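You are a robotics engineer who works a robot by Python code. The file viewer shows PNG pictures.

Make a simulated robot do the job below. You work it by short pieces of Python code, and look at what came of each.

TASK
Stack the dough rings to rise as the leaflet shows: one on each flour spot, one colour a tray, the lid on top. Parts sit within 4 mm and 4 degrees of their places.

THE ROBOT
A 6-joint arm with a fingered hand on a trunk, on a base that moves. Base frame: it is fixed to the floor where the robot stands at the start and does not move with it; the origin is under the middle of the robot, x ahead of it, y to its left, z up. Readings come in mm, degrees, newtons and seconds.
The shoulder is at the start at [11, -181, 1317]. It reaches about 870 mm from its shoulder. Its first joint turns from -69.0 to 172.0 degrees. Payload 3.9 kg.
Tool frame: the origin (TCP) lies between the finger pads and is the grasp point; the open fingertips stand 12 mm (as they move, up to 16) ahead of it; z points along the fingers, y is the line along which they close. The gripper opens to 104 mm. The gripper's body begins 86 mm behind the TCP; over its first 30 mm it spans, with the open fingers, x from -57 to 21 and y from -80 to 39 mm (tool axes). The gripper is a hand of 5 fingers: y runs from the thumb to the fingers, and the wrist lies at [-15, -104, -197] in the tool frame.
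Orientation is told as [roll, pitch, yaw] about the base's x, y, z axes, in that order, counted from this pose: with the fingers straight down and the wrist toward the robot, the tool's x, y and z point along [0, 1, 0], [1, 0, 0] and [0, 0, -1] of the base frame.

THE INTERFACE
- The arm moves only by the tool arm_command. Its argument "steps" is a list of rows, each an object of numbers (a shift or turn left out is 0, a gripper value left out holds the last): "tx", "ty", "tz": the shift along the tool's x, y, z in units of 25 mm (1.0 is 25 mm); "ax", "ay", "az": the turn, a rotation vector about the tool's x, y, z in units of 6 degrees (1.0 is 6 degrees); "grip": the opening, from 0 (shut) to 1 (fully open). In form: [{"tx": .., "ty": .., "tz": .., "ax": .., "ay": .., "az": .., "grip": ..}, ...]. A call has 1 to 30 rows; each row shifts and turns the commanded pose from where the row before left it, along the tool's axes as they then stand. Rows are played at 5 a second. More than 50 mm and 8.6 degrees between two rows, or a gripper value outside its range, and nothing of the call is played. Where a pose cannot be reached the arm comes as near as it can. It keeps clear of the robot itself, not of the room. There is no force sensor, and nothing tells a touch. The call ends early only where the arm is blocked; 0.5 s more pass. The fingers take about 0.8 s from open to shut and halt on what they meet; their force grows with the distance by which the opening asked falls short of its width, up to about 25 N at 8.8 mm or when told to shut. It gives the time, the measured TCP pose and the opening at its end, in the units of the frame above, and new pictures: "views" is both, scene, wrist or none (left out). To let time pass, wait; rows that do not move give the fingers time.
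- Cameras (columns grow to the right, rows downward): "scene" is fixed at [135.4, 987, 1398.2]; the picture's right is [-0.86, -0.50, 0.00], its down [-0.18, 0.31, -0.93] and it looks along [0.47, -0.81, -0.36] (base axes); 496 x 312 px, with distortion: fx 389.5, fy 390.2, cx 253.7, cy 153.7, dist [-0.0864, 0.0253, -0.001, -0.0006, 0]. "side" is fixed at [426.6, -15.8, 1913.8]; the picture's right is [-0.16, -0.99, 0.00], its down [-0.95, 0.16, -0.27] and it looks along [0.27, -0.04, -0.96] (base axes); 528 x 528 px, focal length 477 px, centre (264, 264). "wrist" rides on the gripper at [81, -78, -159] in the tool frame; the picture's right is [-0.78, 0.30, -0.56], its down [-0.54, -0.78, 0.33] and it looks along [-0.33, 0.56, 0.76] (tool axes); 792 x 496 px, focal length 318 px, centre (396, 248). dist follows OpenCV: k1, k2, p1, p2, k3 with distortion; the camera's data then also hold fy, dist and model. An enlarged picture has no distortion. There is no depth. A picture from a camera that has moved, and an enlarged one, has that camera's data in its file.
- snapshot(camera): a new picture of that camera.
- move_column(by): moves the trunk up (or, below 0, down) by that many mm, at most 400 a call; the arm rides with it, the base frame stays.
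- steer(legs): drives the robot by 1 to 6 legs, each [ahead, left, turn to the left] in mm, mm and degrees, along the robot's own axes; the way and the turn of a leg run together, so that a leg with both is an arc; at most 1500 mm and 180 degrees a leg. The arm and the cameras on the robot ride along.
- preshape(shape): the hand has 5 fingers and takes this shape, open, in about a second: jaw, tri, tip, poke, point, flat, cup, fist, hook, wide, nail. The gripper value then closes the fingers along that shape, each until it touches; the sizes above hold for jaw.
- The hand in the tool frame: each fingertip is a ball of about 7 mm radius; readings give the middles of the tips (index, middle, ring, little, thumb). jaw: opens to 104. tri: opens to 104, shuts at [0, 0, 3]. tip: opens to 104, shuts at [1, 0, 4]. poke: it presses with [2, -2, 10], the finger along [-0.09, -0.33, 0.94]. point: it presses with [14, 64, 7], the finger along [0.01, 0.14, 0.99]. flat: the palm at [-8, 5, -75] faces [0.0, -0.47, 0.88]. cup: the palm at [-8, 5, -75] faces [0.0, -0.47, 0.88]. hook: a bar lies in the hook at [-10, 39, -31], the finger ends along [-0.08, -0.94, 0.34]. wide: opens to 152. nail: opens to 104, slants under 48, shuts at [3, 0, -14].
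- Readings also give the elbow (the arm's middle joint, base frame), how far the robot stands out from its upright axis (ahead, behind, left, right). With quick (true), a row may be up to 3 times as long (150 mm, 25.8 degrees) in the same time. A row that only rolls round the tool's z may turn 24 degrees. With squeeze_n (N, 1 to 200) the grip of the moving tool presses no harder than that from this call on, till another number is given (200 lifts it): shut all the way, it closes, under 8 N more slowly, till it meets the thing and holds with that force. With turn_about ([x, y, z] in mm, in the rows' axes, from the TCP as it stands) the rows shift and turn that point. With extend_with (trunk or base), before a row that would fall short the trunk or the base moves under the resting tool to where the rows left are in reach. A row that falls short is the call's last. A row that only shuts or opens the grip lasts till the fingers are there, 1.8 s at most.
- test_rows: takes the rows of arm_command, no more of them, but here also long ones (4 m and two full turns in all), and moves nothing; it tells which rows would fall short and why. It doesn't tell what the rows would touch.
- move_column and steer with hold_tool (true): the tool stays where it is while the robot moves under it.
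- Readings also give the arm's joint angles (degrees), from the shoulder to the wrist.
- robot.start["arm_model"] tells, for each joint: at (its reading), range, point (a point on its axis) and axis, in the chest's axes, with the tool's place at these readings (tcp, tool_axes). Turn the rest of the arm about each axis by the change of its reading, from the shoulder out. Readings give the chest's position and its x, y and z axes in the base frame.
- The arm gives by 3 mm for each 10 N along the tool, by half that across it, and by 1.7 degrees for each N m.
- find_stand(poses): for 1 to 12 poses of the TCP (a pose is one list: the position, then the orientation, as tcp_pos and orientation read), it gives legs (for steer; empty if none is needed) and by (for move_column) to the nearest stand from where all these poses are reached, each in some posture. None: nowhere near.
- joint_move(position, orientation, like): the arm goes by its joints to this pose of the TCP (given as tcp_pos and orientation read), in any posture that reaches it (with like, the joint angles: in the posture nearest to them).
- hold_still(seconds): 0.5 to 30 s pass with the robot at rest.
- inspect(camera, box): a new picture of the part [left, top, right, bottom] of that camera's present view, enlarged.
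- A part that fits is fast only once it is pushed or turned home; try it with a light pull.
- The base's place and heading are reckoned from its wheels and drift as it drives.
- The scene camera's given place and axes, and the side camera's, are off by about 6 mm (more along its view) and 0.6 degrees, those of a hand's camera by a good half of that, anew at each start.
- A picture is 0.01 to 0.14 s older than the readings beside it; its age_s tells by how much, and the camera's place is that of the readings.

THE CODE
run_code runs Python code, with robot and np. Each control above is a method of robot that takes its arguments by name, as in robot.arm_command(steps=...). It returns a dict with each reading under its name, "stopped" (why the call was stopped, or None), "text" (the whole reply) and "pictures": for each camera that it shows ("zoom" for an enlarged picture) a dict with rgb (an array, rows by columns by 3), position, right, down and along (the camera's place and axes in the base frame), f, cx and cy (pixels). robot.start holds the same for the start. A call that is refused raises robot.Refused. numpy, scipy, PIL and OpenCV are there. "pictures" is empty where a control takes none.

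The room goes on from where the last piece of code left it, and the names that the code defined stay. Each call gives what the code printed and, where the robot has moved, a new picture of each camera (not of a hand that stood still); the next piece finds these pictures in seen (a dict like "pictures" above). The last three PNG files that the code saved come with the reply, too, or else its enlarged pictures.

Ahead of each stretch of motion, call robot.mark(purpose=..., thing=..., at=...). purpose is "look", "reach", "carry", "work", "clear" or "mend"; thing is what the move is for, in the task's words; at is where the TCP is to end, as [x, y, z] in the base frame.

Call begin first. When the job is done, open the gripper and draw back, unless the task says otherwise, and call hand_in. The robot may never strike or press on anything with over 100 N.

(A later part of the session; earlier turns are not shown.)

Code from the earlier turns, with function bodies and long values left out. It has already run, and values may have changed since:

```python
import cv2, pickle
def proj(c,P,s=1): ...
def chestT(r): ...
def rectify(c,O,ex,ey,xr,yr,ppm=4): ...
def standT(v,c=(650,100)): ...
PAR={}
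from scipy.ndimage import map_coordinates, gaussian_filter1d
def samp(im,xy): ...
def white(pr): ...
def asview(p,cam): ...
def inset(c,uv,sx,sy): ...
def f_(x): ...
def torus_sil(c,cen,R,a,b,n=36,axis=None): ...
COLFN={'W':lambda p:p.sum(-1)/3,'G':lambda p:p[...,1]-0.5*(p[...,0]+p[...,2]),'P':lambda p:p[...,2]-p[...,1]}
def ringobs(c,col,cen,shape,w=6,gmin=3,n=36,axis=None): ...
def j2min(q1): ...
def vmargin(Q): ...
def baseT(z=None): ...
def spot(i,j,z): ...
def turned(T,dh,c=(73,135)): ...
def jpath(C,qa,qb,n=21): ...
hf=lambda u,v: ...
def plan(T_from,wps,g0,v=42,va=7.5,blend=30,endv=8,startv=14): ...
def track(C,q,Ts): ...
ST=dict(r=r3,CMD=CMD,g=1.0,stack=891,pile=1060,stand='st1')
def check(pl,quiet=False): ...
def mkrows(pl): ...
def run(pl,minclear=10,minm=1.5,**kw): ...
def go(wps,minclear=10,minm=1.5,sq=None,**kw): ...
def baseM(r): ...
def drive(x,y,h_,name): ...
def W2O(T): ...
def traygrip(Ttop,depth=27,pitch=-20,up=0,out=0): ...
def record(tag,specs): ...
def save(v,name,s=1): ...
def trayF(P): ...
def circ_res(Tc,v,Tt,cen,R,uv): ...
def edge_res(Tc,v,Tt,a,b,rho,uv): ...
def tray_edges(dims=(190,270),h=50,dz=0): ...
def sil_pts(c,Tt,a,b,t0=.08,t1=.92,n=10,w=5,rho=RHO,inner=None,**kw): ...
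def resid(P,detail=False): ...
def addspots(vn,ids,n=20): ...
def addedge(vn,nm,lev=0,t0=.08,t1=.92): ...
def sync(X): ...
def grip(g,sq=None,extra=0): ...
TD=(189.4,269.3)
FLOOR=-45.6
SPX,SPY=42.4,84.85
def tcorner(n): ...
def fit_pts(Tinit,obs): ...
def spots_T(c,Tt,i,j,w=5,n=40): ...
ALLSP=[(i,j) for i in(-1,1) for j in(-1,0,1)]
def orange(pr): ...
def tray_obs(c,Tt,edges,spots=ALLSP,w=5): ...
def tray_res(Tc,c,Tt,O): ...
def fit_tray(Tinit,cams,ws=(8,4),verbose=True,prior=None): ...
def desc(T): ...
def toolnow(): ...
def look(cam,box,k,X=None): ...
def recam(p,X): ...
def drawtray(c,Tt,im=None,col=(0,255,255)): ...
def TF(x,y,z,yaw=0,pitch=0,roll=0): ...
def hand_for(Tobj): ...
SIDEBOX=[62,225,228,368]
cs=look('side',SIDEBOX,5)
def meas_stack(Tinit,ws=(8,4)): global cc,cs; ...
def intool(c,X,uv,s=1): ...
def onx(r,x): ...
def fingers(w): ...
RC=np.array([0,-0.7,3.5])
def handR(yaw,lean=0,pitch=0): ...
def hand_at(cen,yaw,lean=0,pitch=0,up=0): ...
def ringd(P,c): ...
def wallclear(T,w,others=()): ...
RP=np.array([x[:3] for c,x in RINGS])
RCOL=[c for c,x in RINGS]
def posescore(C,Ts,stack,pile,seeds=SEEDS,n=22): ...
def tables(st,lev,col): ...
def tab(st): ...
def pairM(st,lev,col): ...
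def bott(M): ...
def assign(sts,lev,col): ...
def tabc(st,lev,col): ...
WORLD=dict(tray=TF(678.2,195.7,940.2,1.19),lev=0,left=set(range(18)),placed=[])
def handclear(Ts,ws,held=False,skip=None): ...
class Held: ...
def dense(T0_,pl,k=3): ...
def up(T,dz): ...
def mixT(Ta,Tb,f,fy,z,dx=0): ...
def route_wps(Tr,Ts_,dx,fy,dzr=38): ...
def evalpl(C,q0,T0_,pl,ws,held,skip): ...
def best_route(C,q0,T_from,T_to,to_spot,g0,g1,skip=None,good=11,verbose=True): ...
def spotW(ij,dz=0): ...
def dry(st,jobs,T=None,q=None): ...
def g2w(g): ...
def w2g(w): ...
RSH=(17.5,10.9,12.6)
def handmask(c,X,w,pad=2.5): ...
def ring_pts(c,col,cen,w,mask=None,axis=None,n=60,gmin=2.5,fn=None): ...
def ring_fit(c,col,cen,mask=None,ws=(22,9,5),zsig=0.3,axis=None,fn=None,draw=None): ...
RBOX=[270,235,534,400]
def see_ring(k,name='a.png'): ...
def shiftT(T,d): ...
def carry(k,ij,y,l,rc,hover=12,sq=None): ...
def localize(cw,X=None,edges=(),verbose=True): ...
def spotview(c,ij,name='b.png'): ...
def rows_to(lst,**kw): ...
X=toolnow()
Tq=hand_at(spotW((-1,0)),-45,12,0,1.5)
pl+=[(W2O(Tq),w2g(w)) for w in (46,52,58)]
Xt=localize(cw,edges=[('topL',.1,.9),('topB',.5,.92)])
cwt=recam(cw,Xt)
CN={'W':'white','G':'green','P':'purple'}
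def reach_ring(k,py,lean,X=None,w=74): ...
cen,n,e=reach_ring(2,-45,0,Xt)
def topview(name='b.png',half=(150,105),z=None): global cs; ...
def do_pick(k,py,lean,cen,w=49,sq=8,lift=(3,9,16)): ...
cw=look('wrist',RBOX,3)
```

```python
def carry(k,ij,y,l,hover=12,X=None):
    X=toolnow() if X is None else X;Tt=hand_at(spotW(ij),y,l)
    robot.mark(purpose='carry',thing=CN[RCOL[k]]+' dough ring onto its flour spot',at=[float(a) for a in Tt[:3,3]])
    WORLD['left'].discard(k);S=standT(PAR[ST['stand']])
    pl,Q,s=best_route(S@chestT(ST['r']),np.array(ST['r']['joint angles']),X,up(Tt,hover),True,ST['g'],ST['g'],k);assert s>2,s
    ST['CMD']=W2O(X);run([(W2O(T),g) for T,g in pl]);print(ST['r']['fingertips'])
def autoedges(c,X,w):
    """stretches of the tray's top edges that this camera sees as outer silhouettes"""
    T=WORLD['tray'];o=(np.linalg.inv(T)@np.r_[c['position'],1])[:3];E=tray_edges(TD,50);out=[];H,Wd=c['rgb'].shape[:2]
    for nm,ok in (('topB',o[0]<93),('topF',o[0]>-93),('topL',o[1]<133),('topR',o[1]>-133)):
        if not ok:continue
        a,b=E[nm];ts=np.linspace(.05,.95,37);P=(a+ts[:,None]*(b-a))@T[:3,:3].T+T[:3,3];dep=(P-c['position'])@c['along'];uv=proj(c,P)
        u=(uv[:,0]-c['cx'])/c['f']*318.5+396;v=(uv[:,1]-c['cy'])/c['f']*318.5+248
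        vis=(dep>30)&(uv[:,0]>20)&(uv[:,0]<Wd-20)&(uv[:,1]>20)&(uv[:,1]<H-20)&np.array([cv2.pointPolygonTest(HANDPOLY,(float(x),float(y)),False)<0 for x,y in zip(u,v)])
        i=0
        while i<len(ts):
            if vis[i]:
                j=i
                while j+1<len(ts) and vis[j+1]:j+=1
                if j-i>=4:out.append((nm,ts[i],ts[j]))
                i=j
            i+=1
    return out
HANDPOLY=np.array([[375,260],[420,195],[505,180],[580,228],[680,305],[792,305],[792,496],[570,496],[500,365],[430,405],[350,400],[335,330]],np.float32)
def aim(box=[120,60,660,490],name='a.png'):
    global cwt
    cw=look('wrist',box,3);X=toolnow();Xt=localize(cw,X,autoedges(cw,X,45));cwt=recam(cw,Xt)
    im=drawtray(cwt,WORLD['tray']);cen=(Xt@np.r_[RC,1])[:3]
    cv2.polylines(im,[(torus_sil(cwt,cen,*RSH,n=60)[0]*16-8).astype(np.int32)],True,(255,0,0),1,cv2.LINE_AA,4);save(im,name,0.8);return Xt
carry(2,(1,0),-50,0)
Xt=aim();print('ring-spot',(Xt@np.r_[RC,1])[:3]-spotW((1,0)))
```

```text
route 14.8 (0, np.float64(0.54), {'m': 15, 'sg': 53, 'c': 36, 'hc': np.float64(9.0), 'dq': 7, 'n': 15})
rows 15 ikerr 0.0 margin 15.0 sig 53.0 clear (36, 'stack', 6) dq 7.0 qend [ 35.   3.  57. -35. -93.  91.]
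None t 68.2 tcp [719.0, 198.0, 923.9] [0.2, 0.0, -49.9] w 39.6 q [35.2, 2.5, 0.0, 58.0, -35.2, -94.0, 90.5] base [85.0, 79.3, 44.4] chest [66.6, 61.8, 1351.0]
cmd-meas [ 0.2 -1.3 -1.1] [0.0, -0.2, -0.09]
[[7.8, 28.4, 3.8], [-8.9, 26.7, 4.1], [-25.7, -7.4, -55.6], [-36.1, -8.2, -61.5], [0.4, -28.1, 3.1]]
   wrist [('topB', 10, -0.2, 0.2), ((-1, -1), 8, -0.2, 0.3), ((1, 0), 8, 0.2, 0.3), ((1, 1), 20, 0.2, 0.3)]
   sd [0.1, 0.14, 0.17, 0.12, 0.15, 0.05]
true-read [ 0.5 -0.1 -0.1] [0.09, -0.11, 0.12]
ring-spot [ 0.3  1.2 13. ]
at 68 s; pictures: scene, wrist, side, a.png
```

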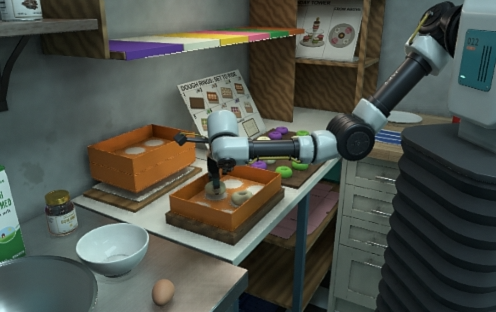

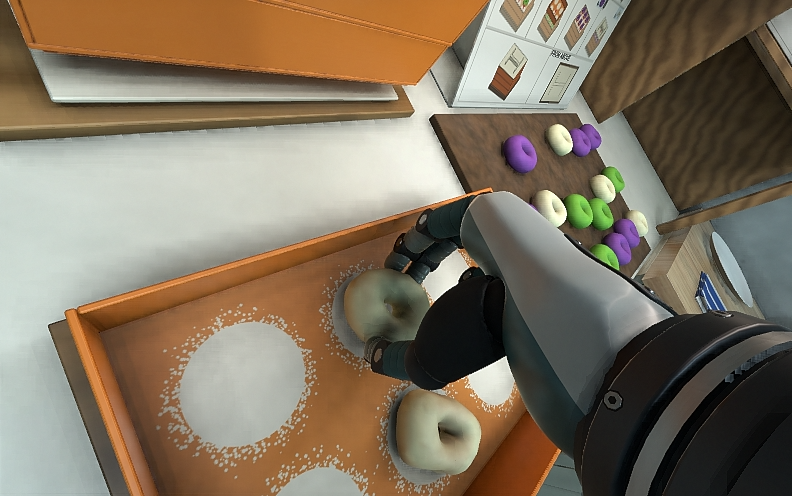

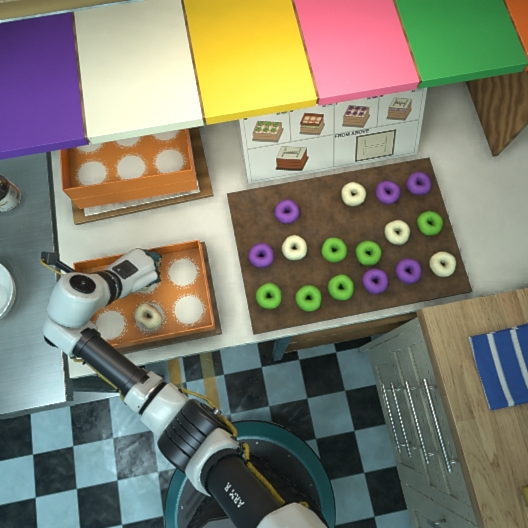

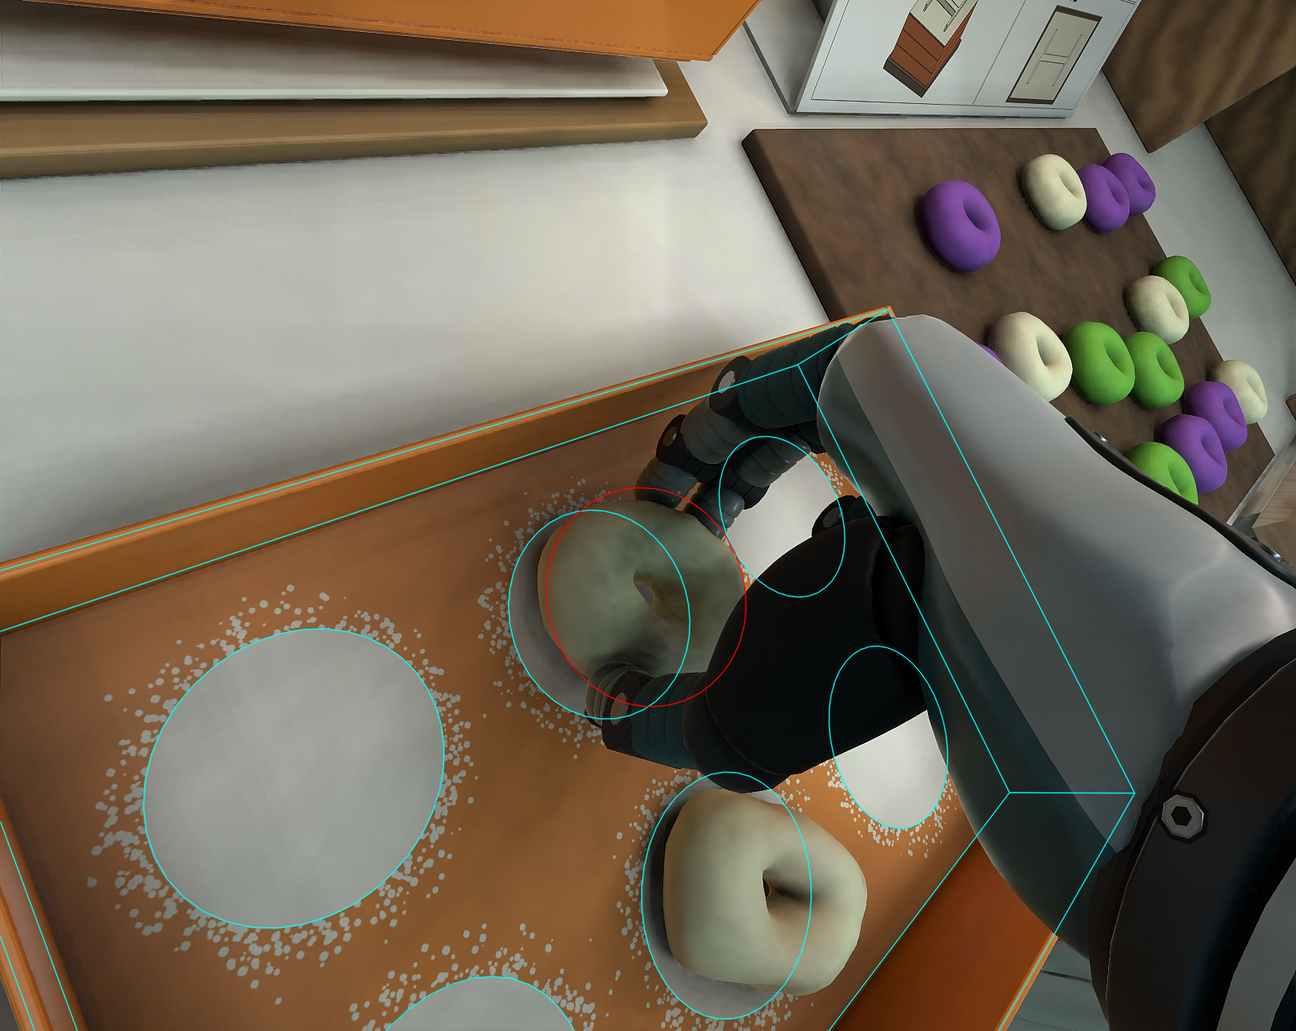

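```python
def setdown(ij,y,l,Xt,rc=None,w_open=64):
    sync(Xt);Tt=hand_at(spotW(ij),y,l,0,0.3)
    if rc is not None:Tt[:3,3]-=Tt[:3,:3]@(np.array(rc)-RC)
    w=g2w(ST['g'])
    rows_to([(up(Tt,6),w),(up(Tt,1.5),w),(Tt,w),(Tt,(w+w_open)/2+1),(Tt,w_open)])
def verify(ij,col,box=[230,150,630,490]):
    global cwt
    cw=look('wrist',box,3);X=toolnow();Xt=localize(cw,X,autoedges(cw,X,45),verbose=False);cwt=recam(cw,Xt)
    im=cwt['rgb'].copy();cen,n,e=ring_fit(cwt,col,spotW(ij),handmask(cwt,Xt,64,1.5),ws=(14,8,5),fn='rgb' if col=='W' else None,draw=im)
    print('ring-spot',(cen-spotW(ij)).round(1),n,round(e,2),'ring in tool',(np.linalg.inv(Xt)@np.r_[cen,1])[:3]);spotview(cwt,ij);save(im,'a.png',0.8);return Xt
setdown((1,0),-50,0,Xt)
Xt=verify((1,0),'W')
```

```text
None t 70.3 tcp [719.2, 195.8, 910.9] [-0.4, 0.1, -49.9] w 63.2 q [35.0, 2.5, 0.0, 55.8, -34.9, -92.5, 91.4] base [85.0, 79.3, 44.4] chest [66.5, 61.7, 1351.0]
[[9.0, 38.7, 4.3], [-9.4, 38.1, 5.1], [-25.1, -6.8, -55.4], [-36.1, -8.2, -61.5], [0.4, -39.5, 3.6]]
true-read [-0.9  0.5 -0.3] [0.11, -0.07, 0.09]
ring-spot [0.6 0.2 0.2] 35 0.42 ring in tool [ 1.5 -0.3  3.2]
at 70 s; pictures: scene, wrist, side, b.png, a.png
```

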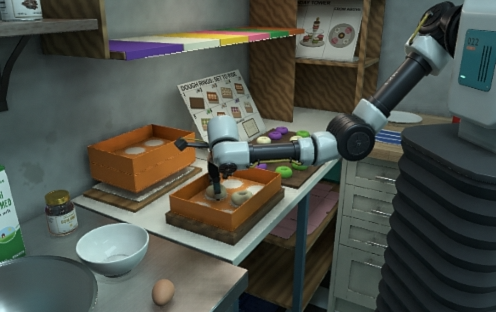

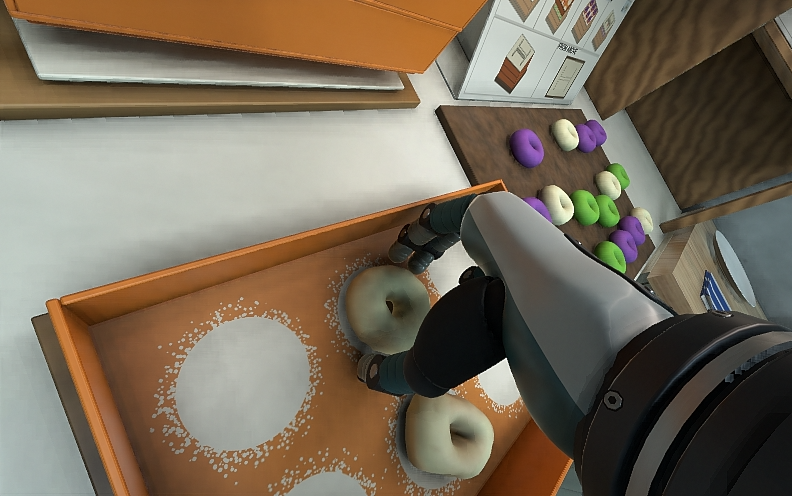

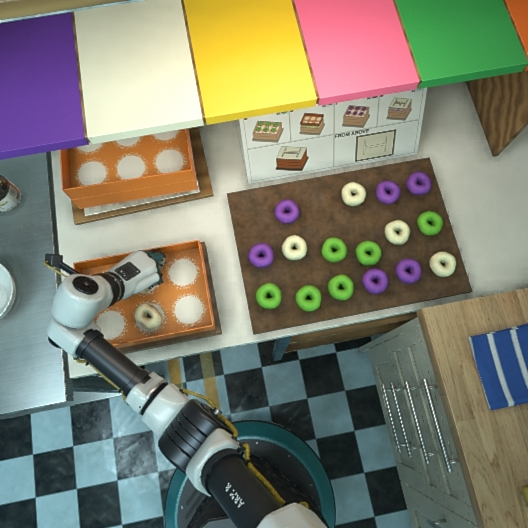

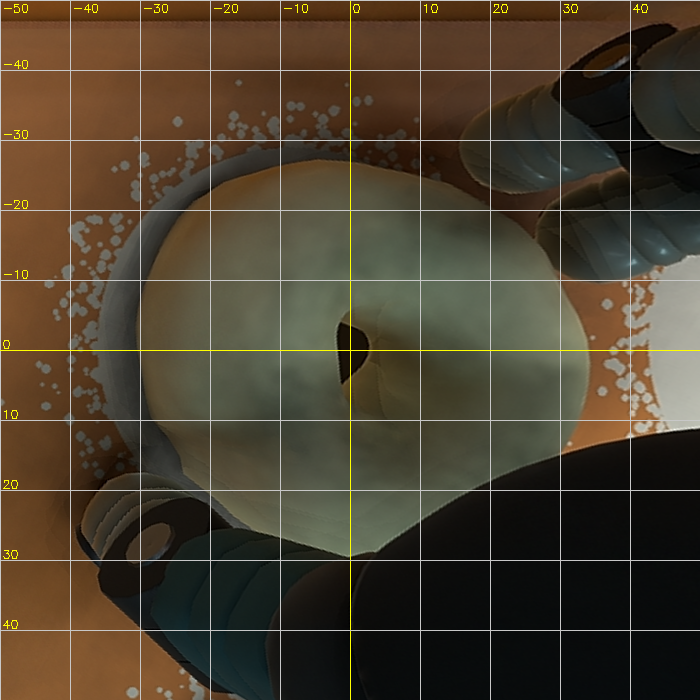

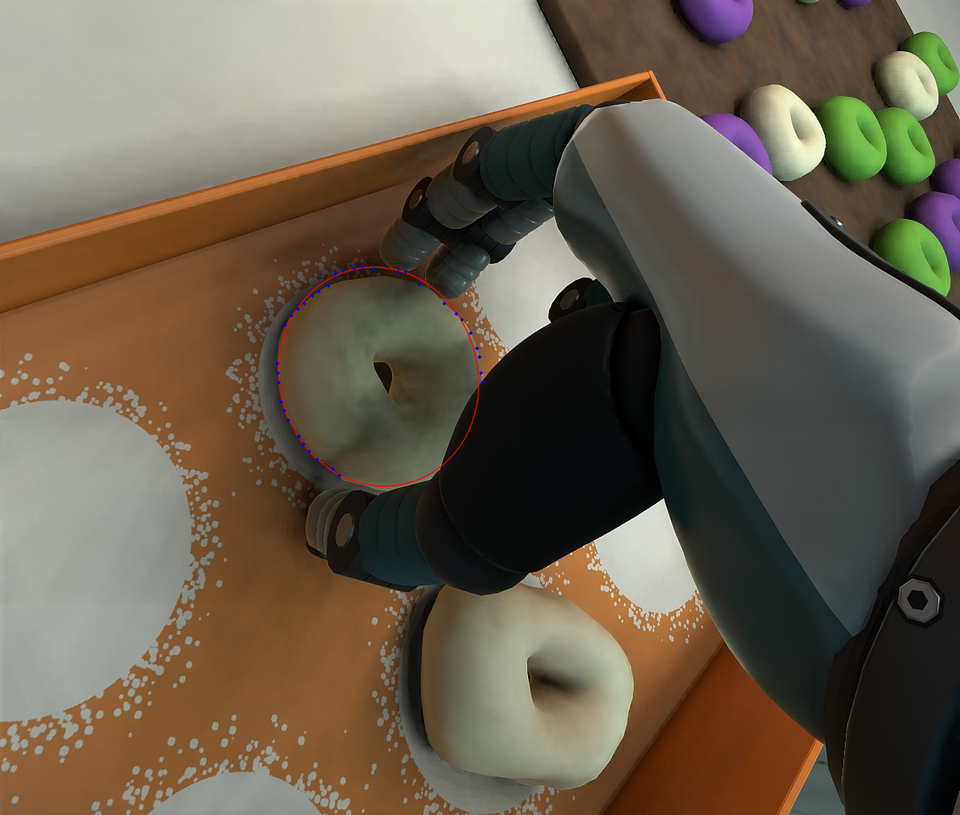

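```python
def meas_rings(col,show_=True):
    """ring outlines in the top view, as ellipses on the equator plane"""
    topview();T=WORLD['tray'];out={}
    im=cv2.imread('b.png')[:,:,::-1].copy();raw=rectify(cs,(T@[0,0,FLOOR+12.7,1])[:3],-T[:3,1],-T[:3,0],(-150,150),(-105,105),4)
    for i,j in WORLD['placed']:
        c=np.array([(150-SPY*j)*4,(105-SPX*i)*4]);al=np.linspace(0,2*np.pi,72,endpoint=False);rr=np.arange(19,36,0.125)
        pol=samp(raw,c+rr[None,:,None]*4*np.c_[np.cos(al),np.sin(al)][:,None,:]);pol=gaussian_filter1d(pol,2,axis=1)
        s=pol.sum(-1)+1
        if col=='W': f=pol[...,1]/255*0.35+((pol[...,1]-pol[...,2])/s*2.0-np.clip((pol[...,0]-pol[...,1])/s-0.03,0,1)*4.0)
        else: f=COLFN[col](pol)/100
        g=-np.gradient(f,axis=1);n=len(rr)
        # smooth closed path of the strongest edge
        G2=np.vstack([g,g,g]);acc=G2[0].copy();bk=[]
        D=np.abs(np.arange(n)[:,None]-np.arange(n));pen=0.00012*D**2*(g.max()/0.02)
        for r_ in G2[1:]:
            M=acc[None,:]-pen;bk.append(M.argmax(1));acc=M.max(1)+r_
        p=[acc.argmax()]
        for b in bk[::-1]:p.append(b[p[-1]])
        R=rr[np.array(p[::-1])[72:144]];P=R[:,None]*np.c_[np.cos(al),np.sin(al)]
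        (u,v),(a,b),ang=cv2.fitEllipse(P.astype(np.float32));out[(i,j)]=(-v,-u,a,b)
        cv2.polylines(im,[((c+P*4)*16-8).astype(np.int32)],True,(255,0,0),1,cv2.LINE_AA,4)
        print((i,j),'off x %.1f y %.1f  |%.1f|  size %.1f x %.1f'%(-v,-u,np.hypot(u,v),a,b))
    save(im,'b.png');return out
cen,n,e=reach_ring(3,-55,12,Xt)
WORLD['placed'].append((1,0));meas_rings('W')
```

```text
route 14.4 (0, np.float64(0.62), {'m': 14, 'sg': 40, 'c': 39, 'hc': np.float64(8.4), 'dq': 8, 'n': 17})
rows 17 ikerr 0.0 margin 14.0 sig 40.0 clear (39, 'stack', 6) dq 8.0 qend [  2.  58.  48.  26. -49.  86.]
None t 74.9 tcp [846.1, -306.2, 910.6] [11.8, -0.1, -54.9] w 73.6 q [-1.6, 59.3, 0.0, 52.4, 27.0, -50.2, 89.2] base [85.0, 79.3, 44.4] chest [66.3, 57.5, 1350.5]
cmd-meas [-0.3  1.9 -1.4] [0.12, 0.2, -0.07]
[[8.5, 43.2, 3.3], [-6.9, 42.8, 4.1], [-25.1, -6.8, -55.4], [-37.0, -7.3, -61.2], [-0.5, -44.0, 3.3]]
ring 3 seen-known [-0.5 -0.7 -0. ] 42 0.3
(-1, 0) off x -2.2 y -2.1  |3.1|  size 59.6 x 64.0
(1, 0) off x -2.2 y -1.9  |2.9|  size 59.8 x 64.3
at 75 s; pictures: scene, wrist, side, a.png, b.png
```

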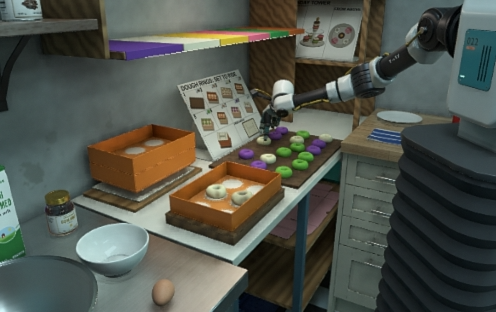

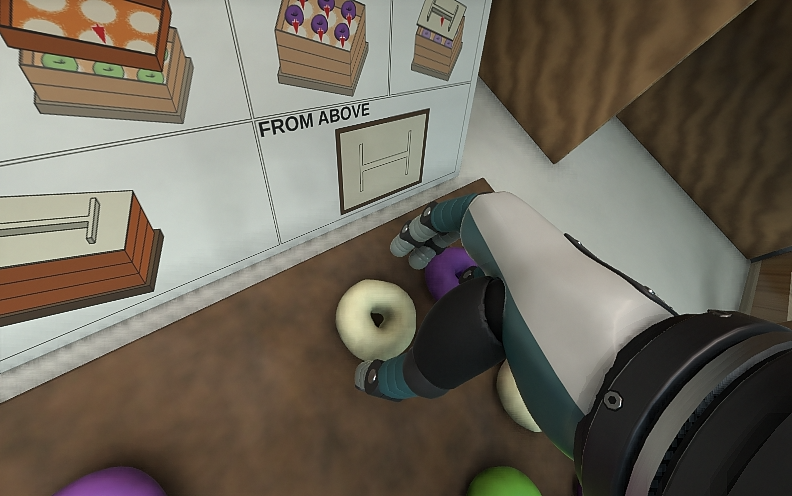

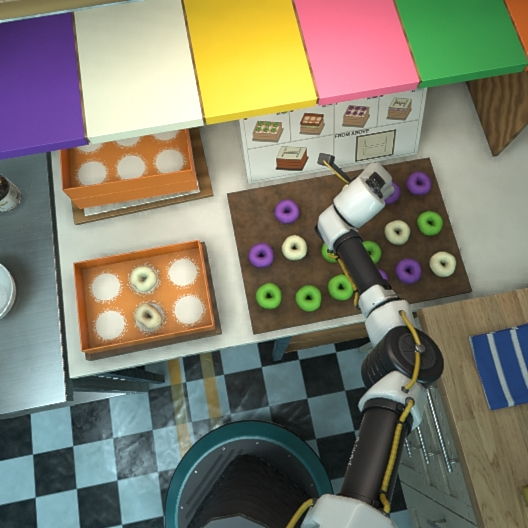

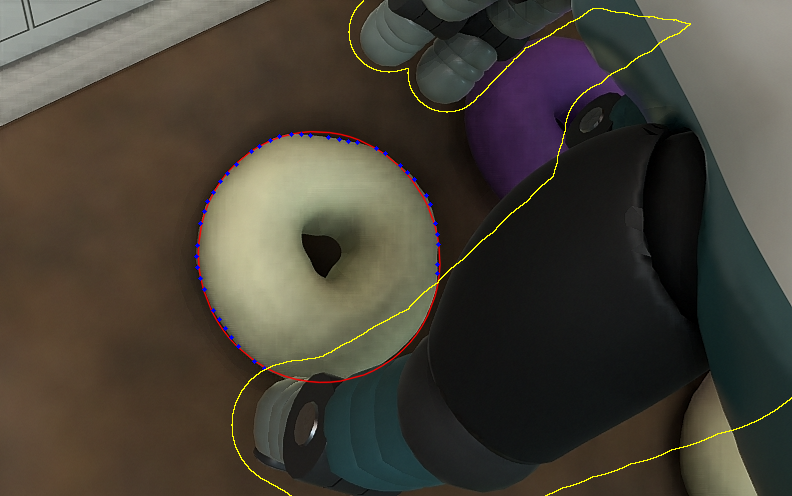

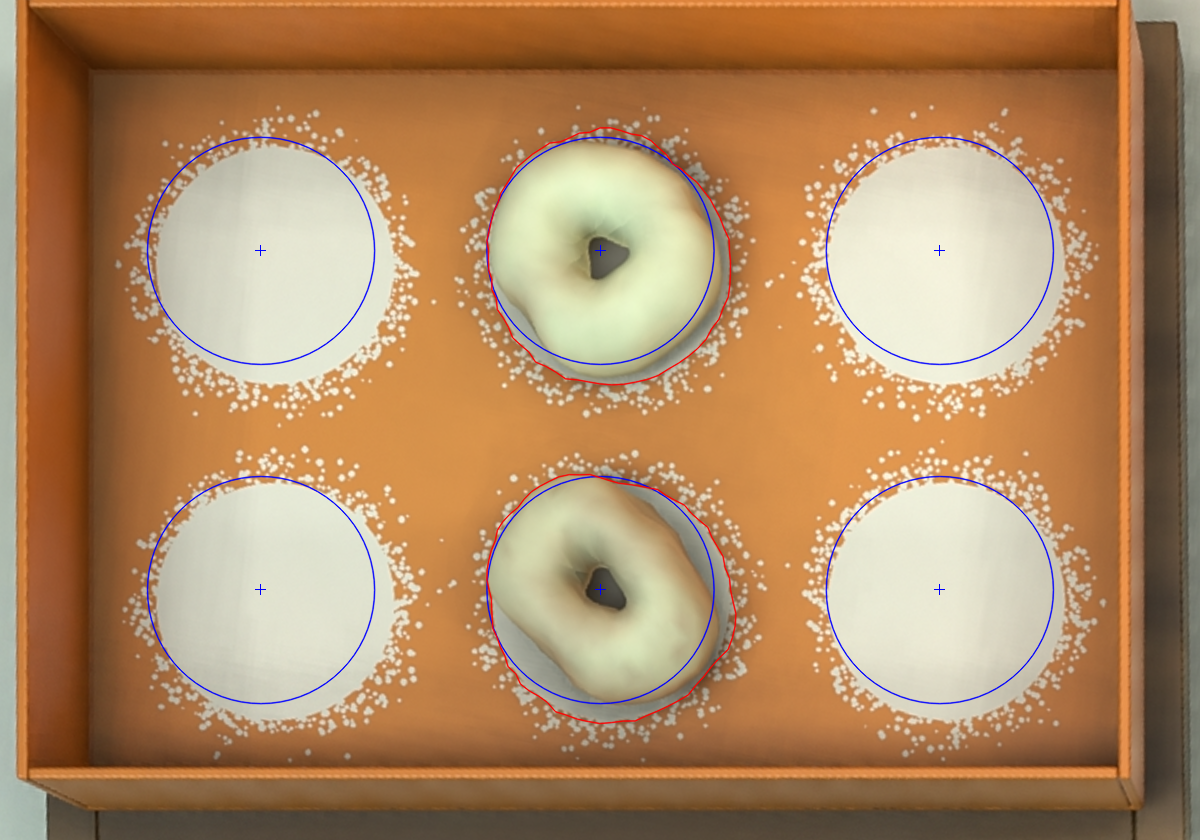

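```python
sig=lambda x:1/(1+np.exp(-np.clip(x,-30,30)))
def ringlike(p,col):
    s=p.sum(-1)/3+1
    if col=='W': return sig(((p[...,1]-p[...,2])/s-0.135)/0.012)*sig((0.2-(p[...,0]-p[...,1])/s)/0.02)
    if col=='G': return sig(((p[...,1]-np.maximum(p[...,0],p[...,2]))/s-0.1)/0.03)
    return sig(((p[...,2]-p[...,1])/s-0.15)/0.04)
def meas_rings(col,new=True):
    T=WORLD['tray'];out={}
    if new:topview()
    raw=rectify(cs,(T@[0,0,FLOOR+12.7,1])[:3],-T[:3,1],-T[:3,0],(-150,150),(-105,105),4);im=raw.copy()
    for i,j in WORLD['placed']:
        c=np.array([(150-SPY*j)*4,(105-SPX*i)*4]);al=np.linspace(0,2*np.pi,72,endpoint=False);rr=np.arange(19,36,0.125)
        pol=gaussian_filter1d(samp(raw,c+0.5+rr[None,:,None]*4*np.c_[np.cos(al),np.sin(al)][:,None,:]),1.5,axis=1)
        g=np.cumsum(ringlike(pol,col)-0.5,axis=1);n=len(rr)
        G2=np.vstack([g,g,g]);acc=G2[0].copy();bk=[];pen=0.06*(np.arange(n)[:,None]-np.arange(n))**2
        for r_ in G2[1:]:
            M=acc[None,:]-pen;bk.append(M.argmax(1));acc=M.max(1)+r_
        p=[acc.argmax()]
        for b in bk[::-1]:p.append(b[p[-1]])
        R=rr[np.array(p[::-1])[72:144]];P=R[:,None]*np.c_[np.cos(al),np.sin(al)]
        (u,v),(a,b),ang=cv2.fitEllipse(P.astype(np.float32));out[(i,j)]=(-v,-u,a,b)
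        cv2.polylines(im,[((c+P*4)*16).astype(np.int32)],True,(255,0,0),1,cv2.LINE_AA,4);cv2.drawMarker(im,(int(c[0]),int(c[1])),(0,0,255),0,10)
        Xb=(np.linalg.inv(baseT())@T@[SPX*i-v,SPY*j-u,0,1])[:2]-[SPX*i,SPY*j]
        print((i,j),'off x %.1f y %.1f  |%.1f|  (to base %.1f)  size %.1f x %.1f'%(-v,-u,np.hypot(u,v),np.linalg.norm(Xb),a,b))
    save(im,'b.png');return out
meas_rings('W',False)
def spotW(ij,dz=0):
    a=(WORLD['tray']@[SPX*ij[0],SPY*ij[1],FLOOR+12.7+dz,1])[:3];b=(baseT()@[SPX*ij[0],SPY*ij[1],0,1])[:3];a[:2]=0.6*a[:2]+0.4*b[:2];return a
sync(shiftT(toolnow(),-np.r_[(cen-RP[3])[:2],0]));Tp=hand_at(RP[3],-55,12,0,0.3)
rows_to([(up(Tp,11),74),(up(Tp,3),71),(Tp,68)])
cen,n,e=see_ring(3);rc=(np.linalg.inv(toolnow())@np.r_[cen,1])[:3];print('ring in tool',rc)
```

```text
(-1, 0) off x -0.7 y 1.2  |1.4|  (to base 1.2)  size 42.5 x 64.0
(1, 0) off x -1.4 y -1.3  |1.9|  (to base 2.6)  size 55.4 x 61.6
None t 76.0 tcp [845.7, -305.3, 888.3] [11.8, 0.0, -54.9] w 68.2 q [4.6, 55.2, 0.0, 45.0, 23.1, -47.1, 85.5] base [85.0, 79.3, 44.4] chest [66.3, 57.6, 1350.5]
[[8.6, 40.5, 3.0], [-8.5, 39.4, 4.3], [-25.1, -6.8, -55.4], [-35.4, -7.4, -61.8], [0.0, -39.2, 3.0]]
ring 3 seen-known [-1.  -0.7  0.1] 39 0.33
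ring in tool [-0.7 -1.5  4.3]
at 76 s; pictures: scene, wrist, side, b.png, a.png
```

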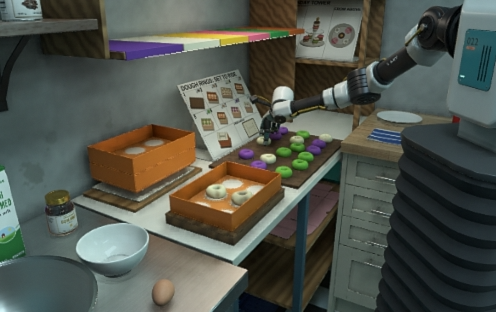

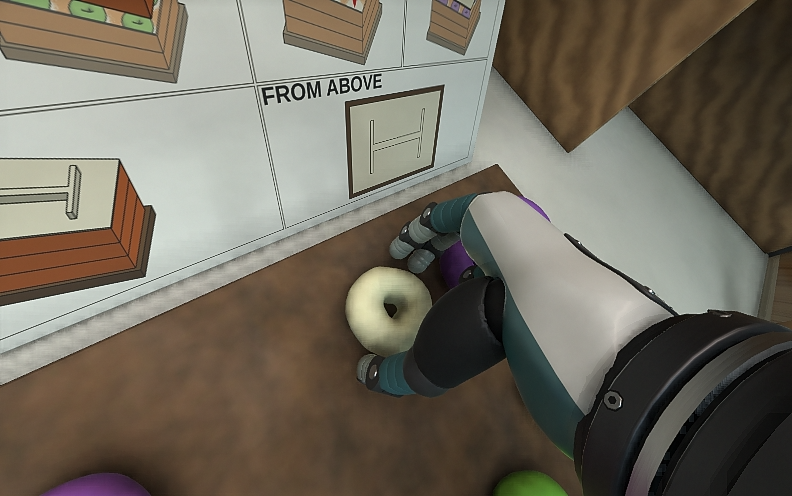

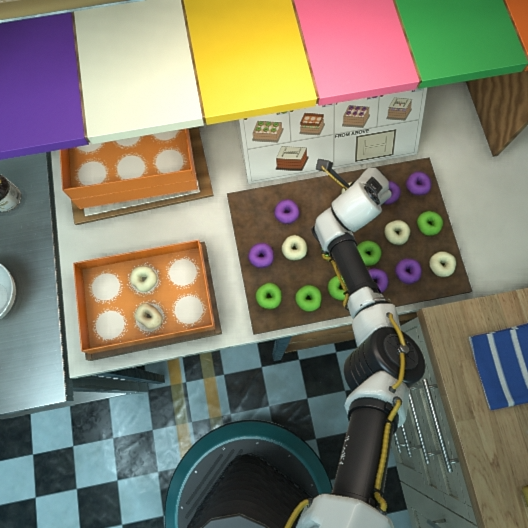

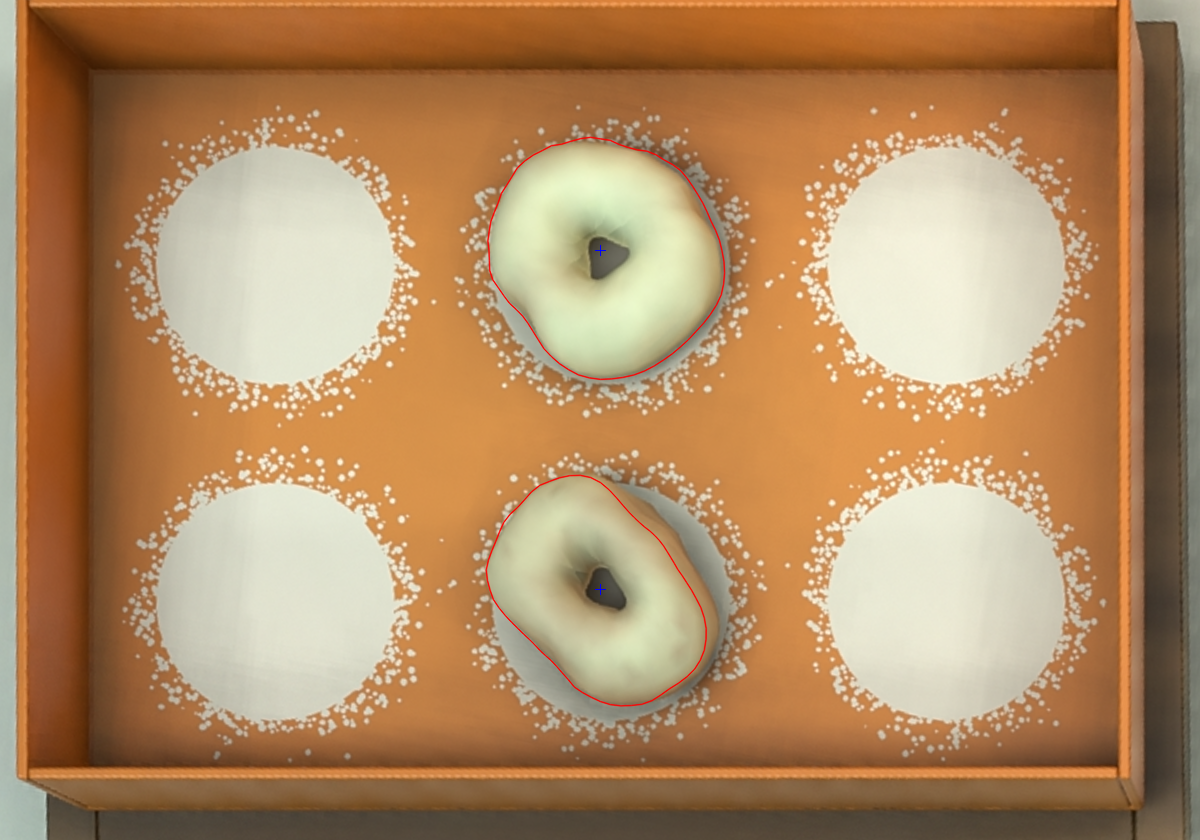

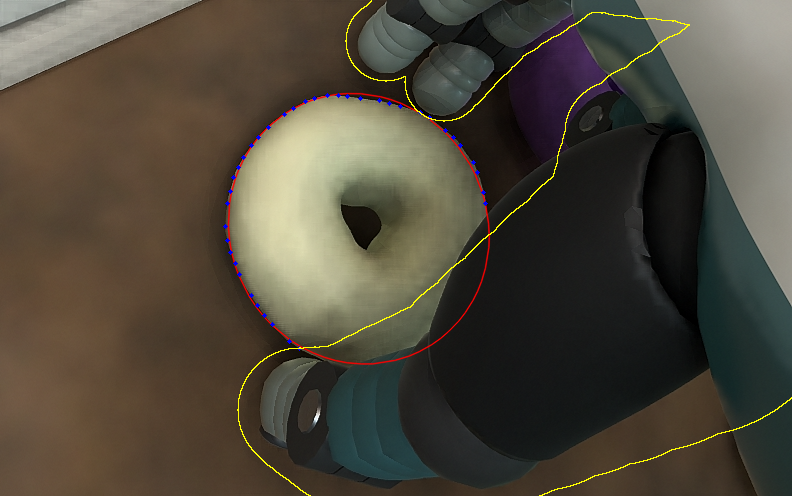

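```python
X=toolnow();sync(X)
rows_to([(X,60),(X,53),(X,53),(X,53),(up(X,3),53),(up(X,9),53),(up(X,16),53)],squeeze_n=8)
cw=look('wrist',RBOX,3);im=cw['rgb'].copy();Xn=toolnow()
cv2.polylines(im,[(torus_sil(cw,(Xn@np.r_[rc,1])[:3],*RSH,n=60)[0]*16-8).astype(np.int32)],True,(255,0,0),1,cv2.LINE_AA,4);save(im,'a.png',1.5)
save(look('scene',[232,112,314,164],6),'b.png',2)
```

```text
None t 78.3 tcp [844.4, -303.8, 905.4] [11.8, 0.0, -54.9] w 41.2 q [-0.2, 58.0, 0.0, 50.8, 25.8, -49.6, 88.6] base [85.0, 79.3, 44.4] chest [66.3, 57.3, 1350.5]
[[9.4, 29.1, 3.3], [-9.2, 27.9, 4.1], [-24.2, -7.3, -58.1], [-36.2, -6.8, -64.3], [0.4, -28.8, 2.5]]
at 78 s; pictures: scene, wrist, side, a.png, b.png
```

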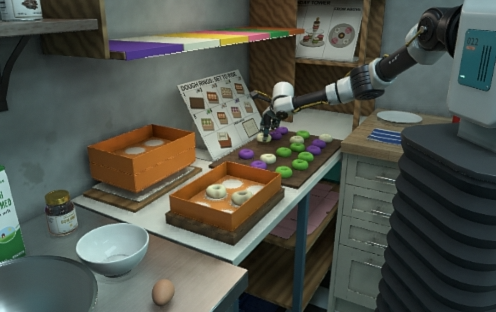

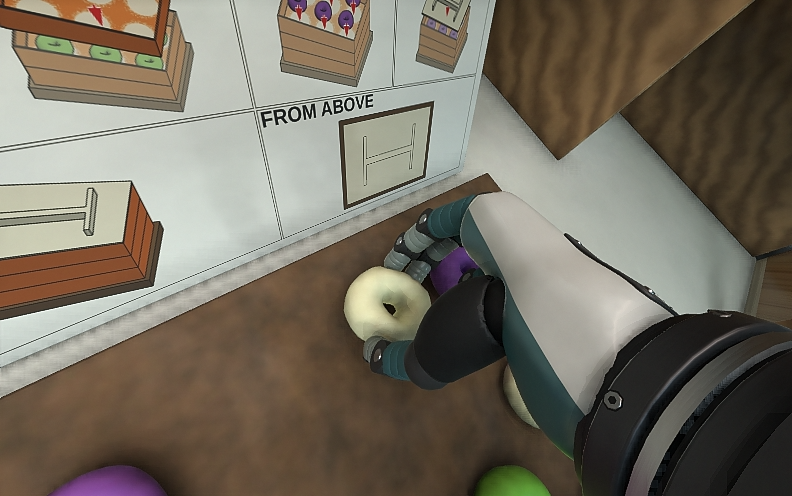

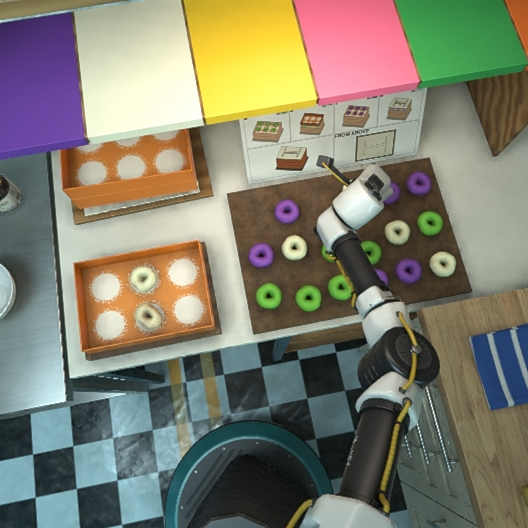

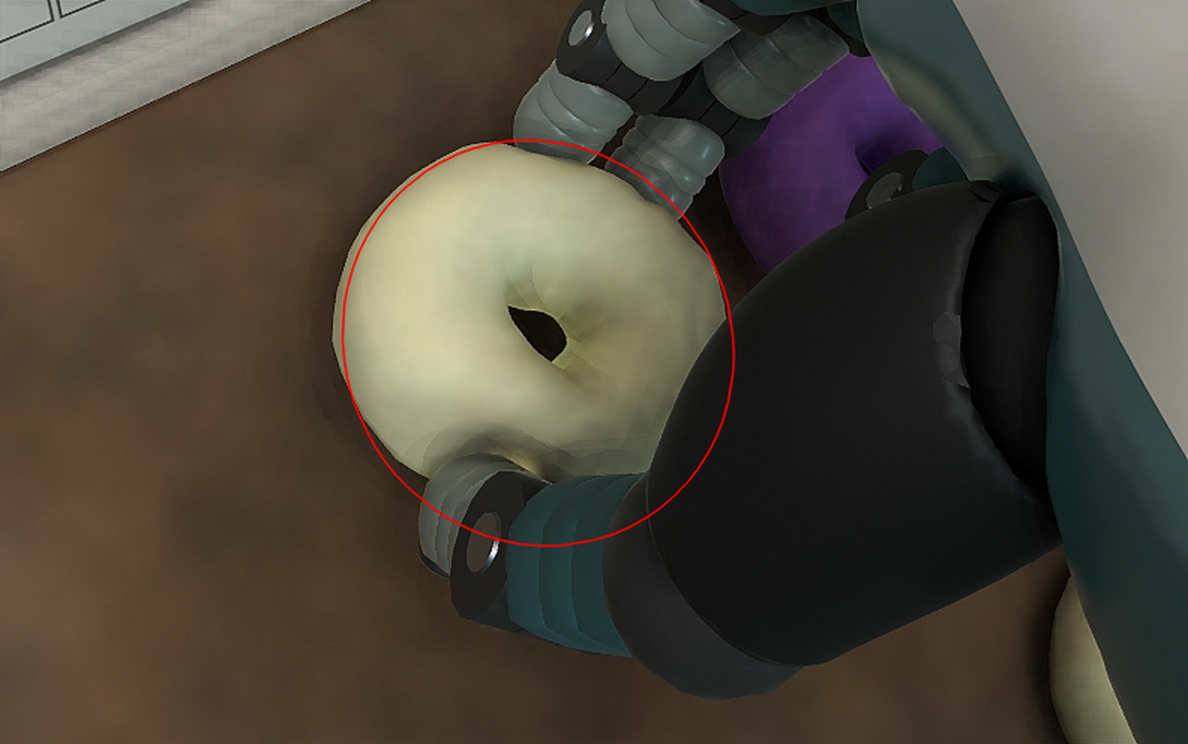

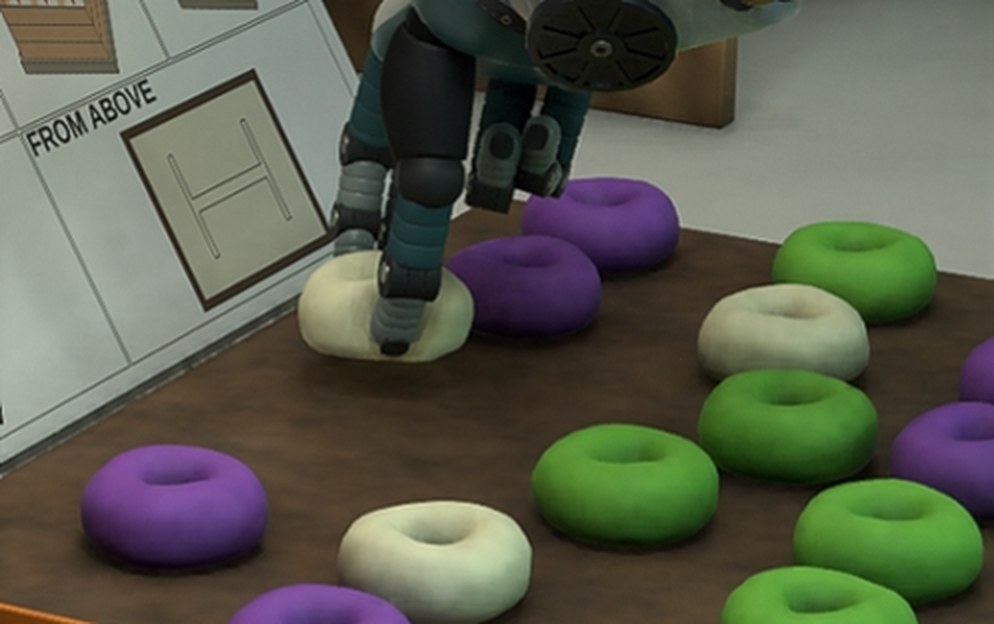

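```python
carry(3,(-1,1),38,12)
Xt=aim();print('ring-spot',(Xt@np.r_[RC,1])[:3]-spotW((-1,1)))
```

```text
route 13.5 (0, np.float64(0.32), {'m': 13, 'sg': 30, 'c': 31, 'hc': np.float64(9.1), 'dq': 11, 'n': 20})
rows 20 ikerr 0.0 margin 13.0 sig 30.0 clear (31, 'stack', 6) dq 11.0 qend [ 15.   7.  95.  13. -72.  11.]
None t 83.4 tcp [632.8, 280.3, 922.2] [11.9, -0.3, 38.5] w 41.1 q [14.8, 6.9, 0.0, 95.6, 12.8, -71.8, 10.4] base [85.0, 79.3, 44.4] chest [65.1, 60.5, 1350.7]
cmd-meas [-0.4 -0.5  0.5] [0.23, 0.1, 0.36]
[[9.4, 29.1, 3.3], [-9.2, 27.9, 4.1], [-24.7, -7.7, -57.0], [-36.4, -8.3, -62.2], [0.4, -28.8, 2.5]]
   wrist [('topL', 10, -0.0, 0.1), ((-1, 1), 9, -0.0, 0.1)]
   sd [0.29, 0.23, 0.54, 0.15, 0.15, 0.12]
true-read [-0.5  0.9 -0.4] [0.0, -0.01, 0.04]
ring-spot [-0.1  1.5 11.1]
at 83 s; pictures: scene, wrist, side, a.png
```

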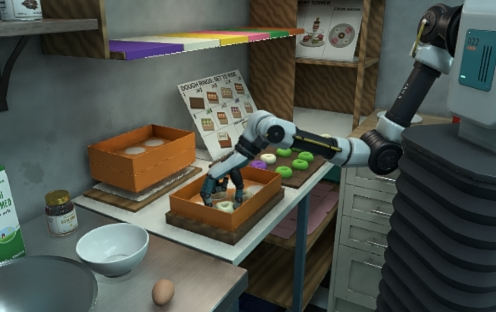

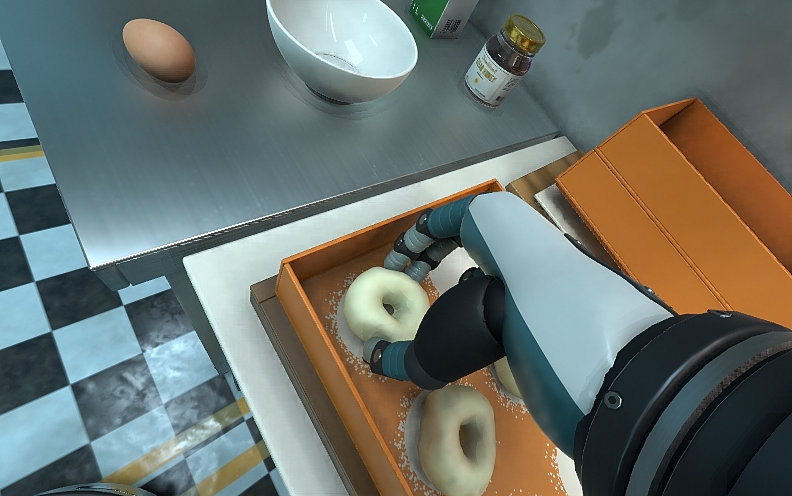

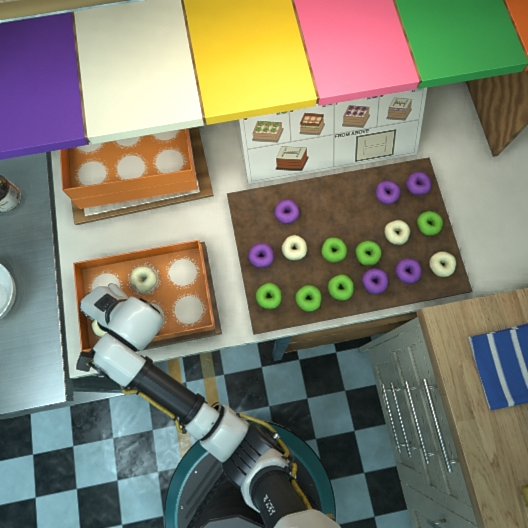

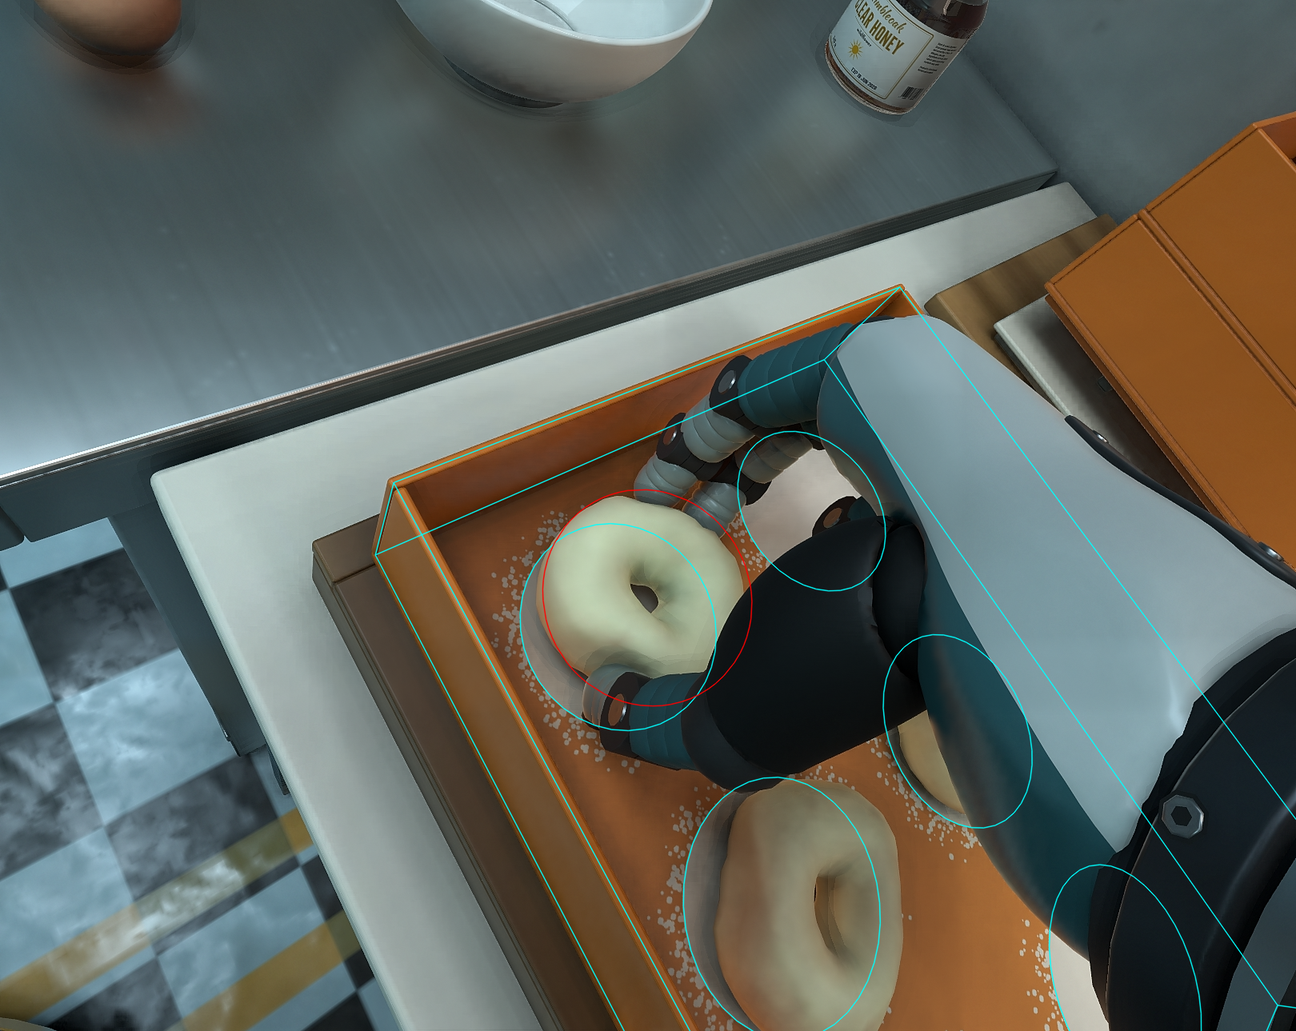

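```python
setdown((-1,1),38,12,Xt,rc=[-0.5,-0.5,4.2])
Xt=verify((-1,1),'W')
```

```text
None t 85.3 tcp [630.8, 277.1, 912.3] [12.0, -0.2, 38.0] w 63.8 q [13.9, 6.8, 0.0, 94.9, 12.6, -70.3, 10.7] base [85.0, 79.3, 44.4] chest [65.0, 60.5, 1350.7]
[[9.5, 38.4, 3.7], [-9.5, 38.5, 3.8], [-25.3, -6.6, -55.2], [-35.2, -7.8, -62.2], [0.1, -37.7, 3.1]]
true-read [ 0.   1.4 -0.1] [-0.0, -0.03, 0.09]
ring-spot [-1.9 -1.3 -0.1] 36 0.27 ring in tool [-0.2 -1.   5.1]
at 85 s; pictures: scene, wrist, side, b.png, a.png
```

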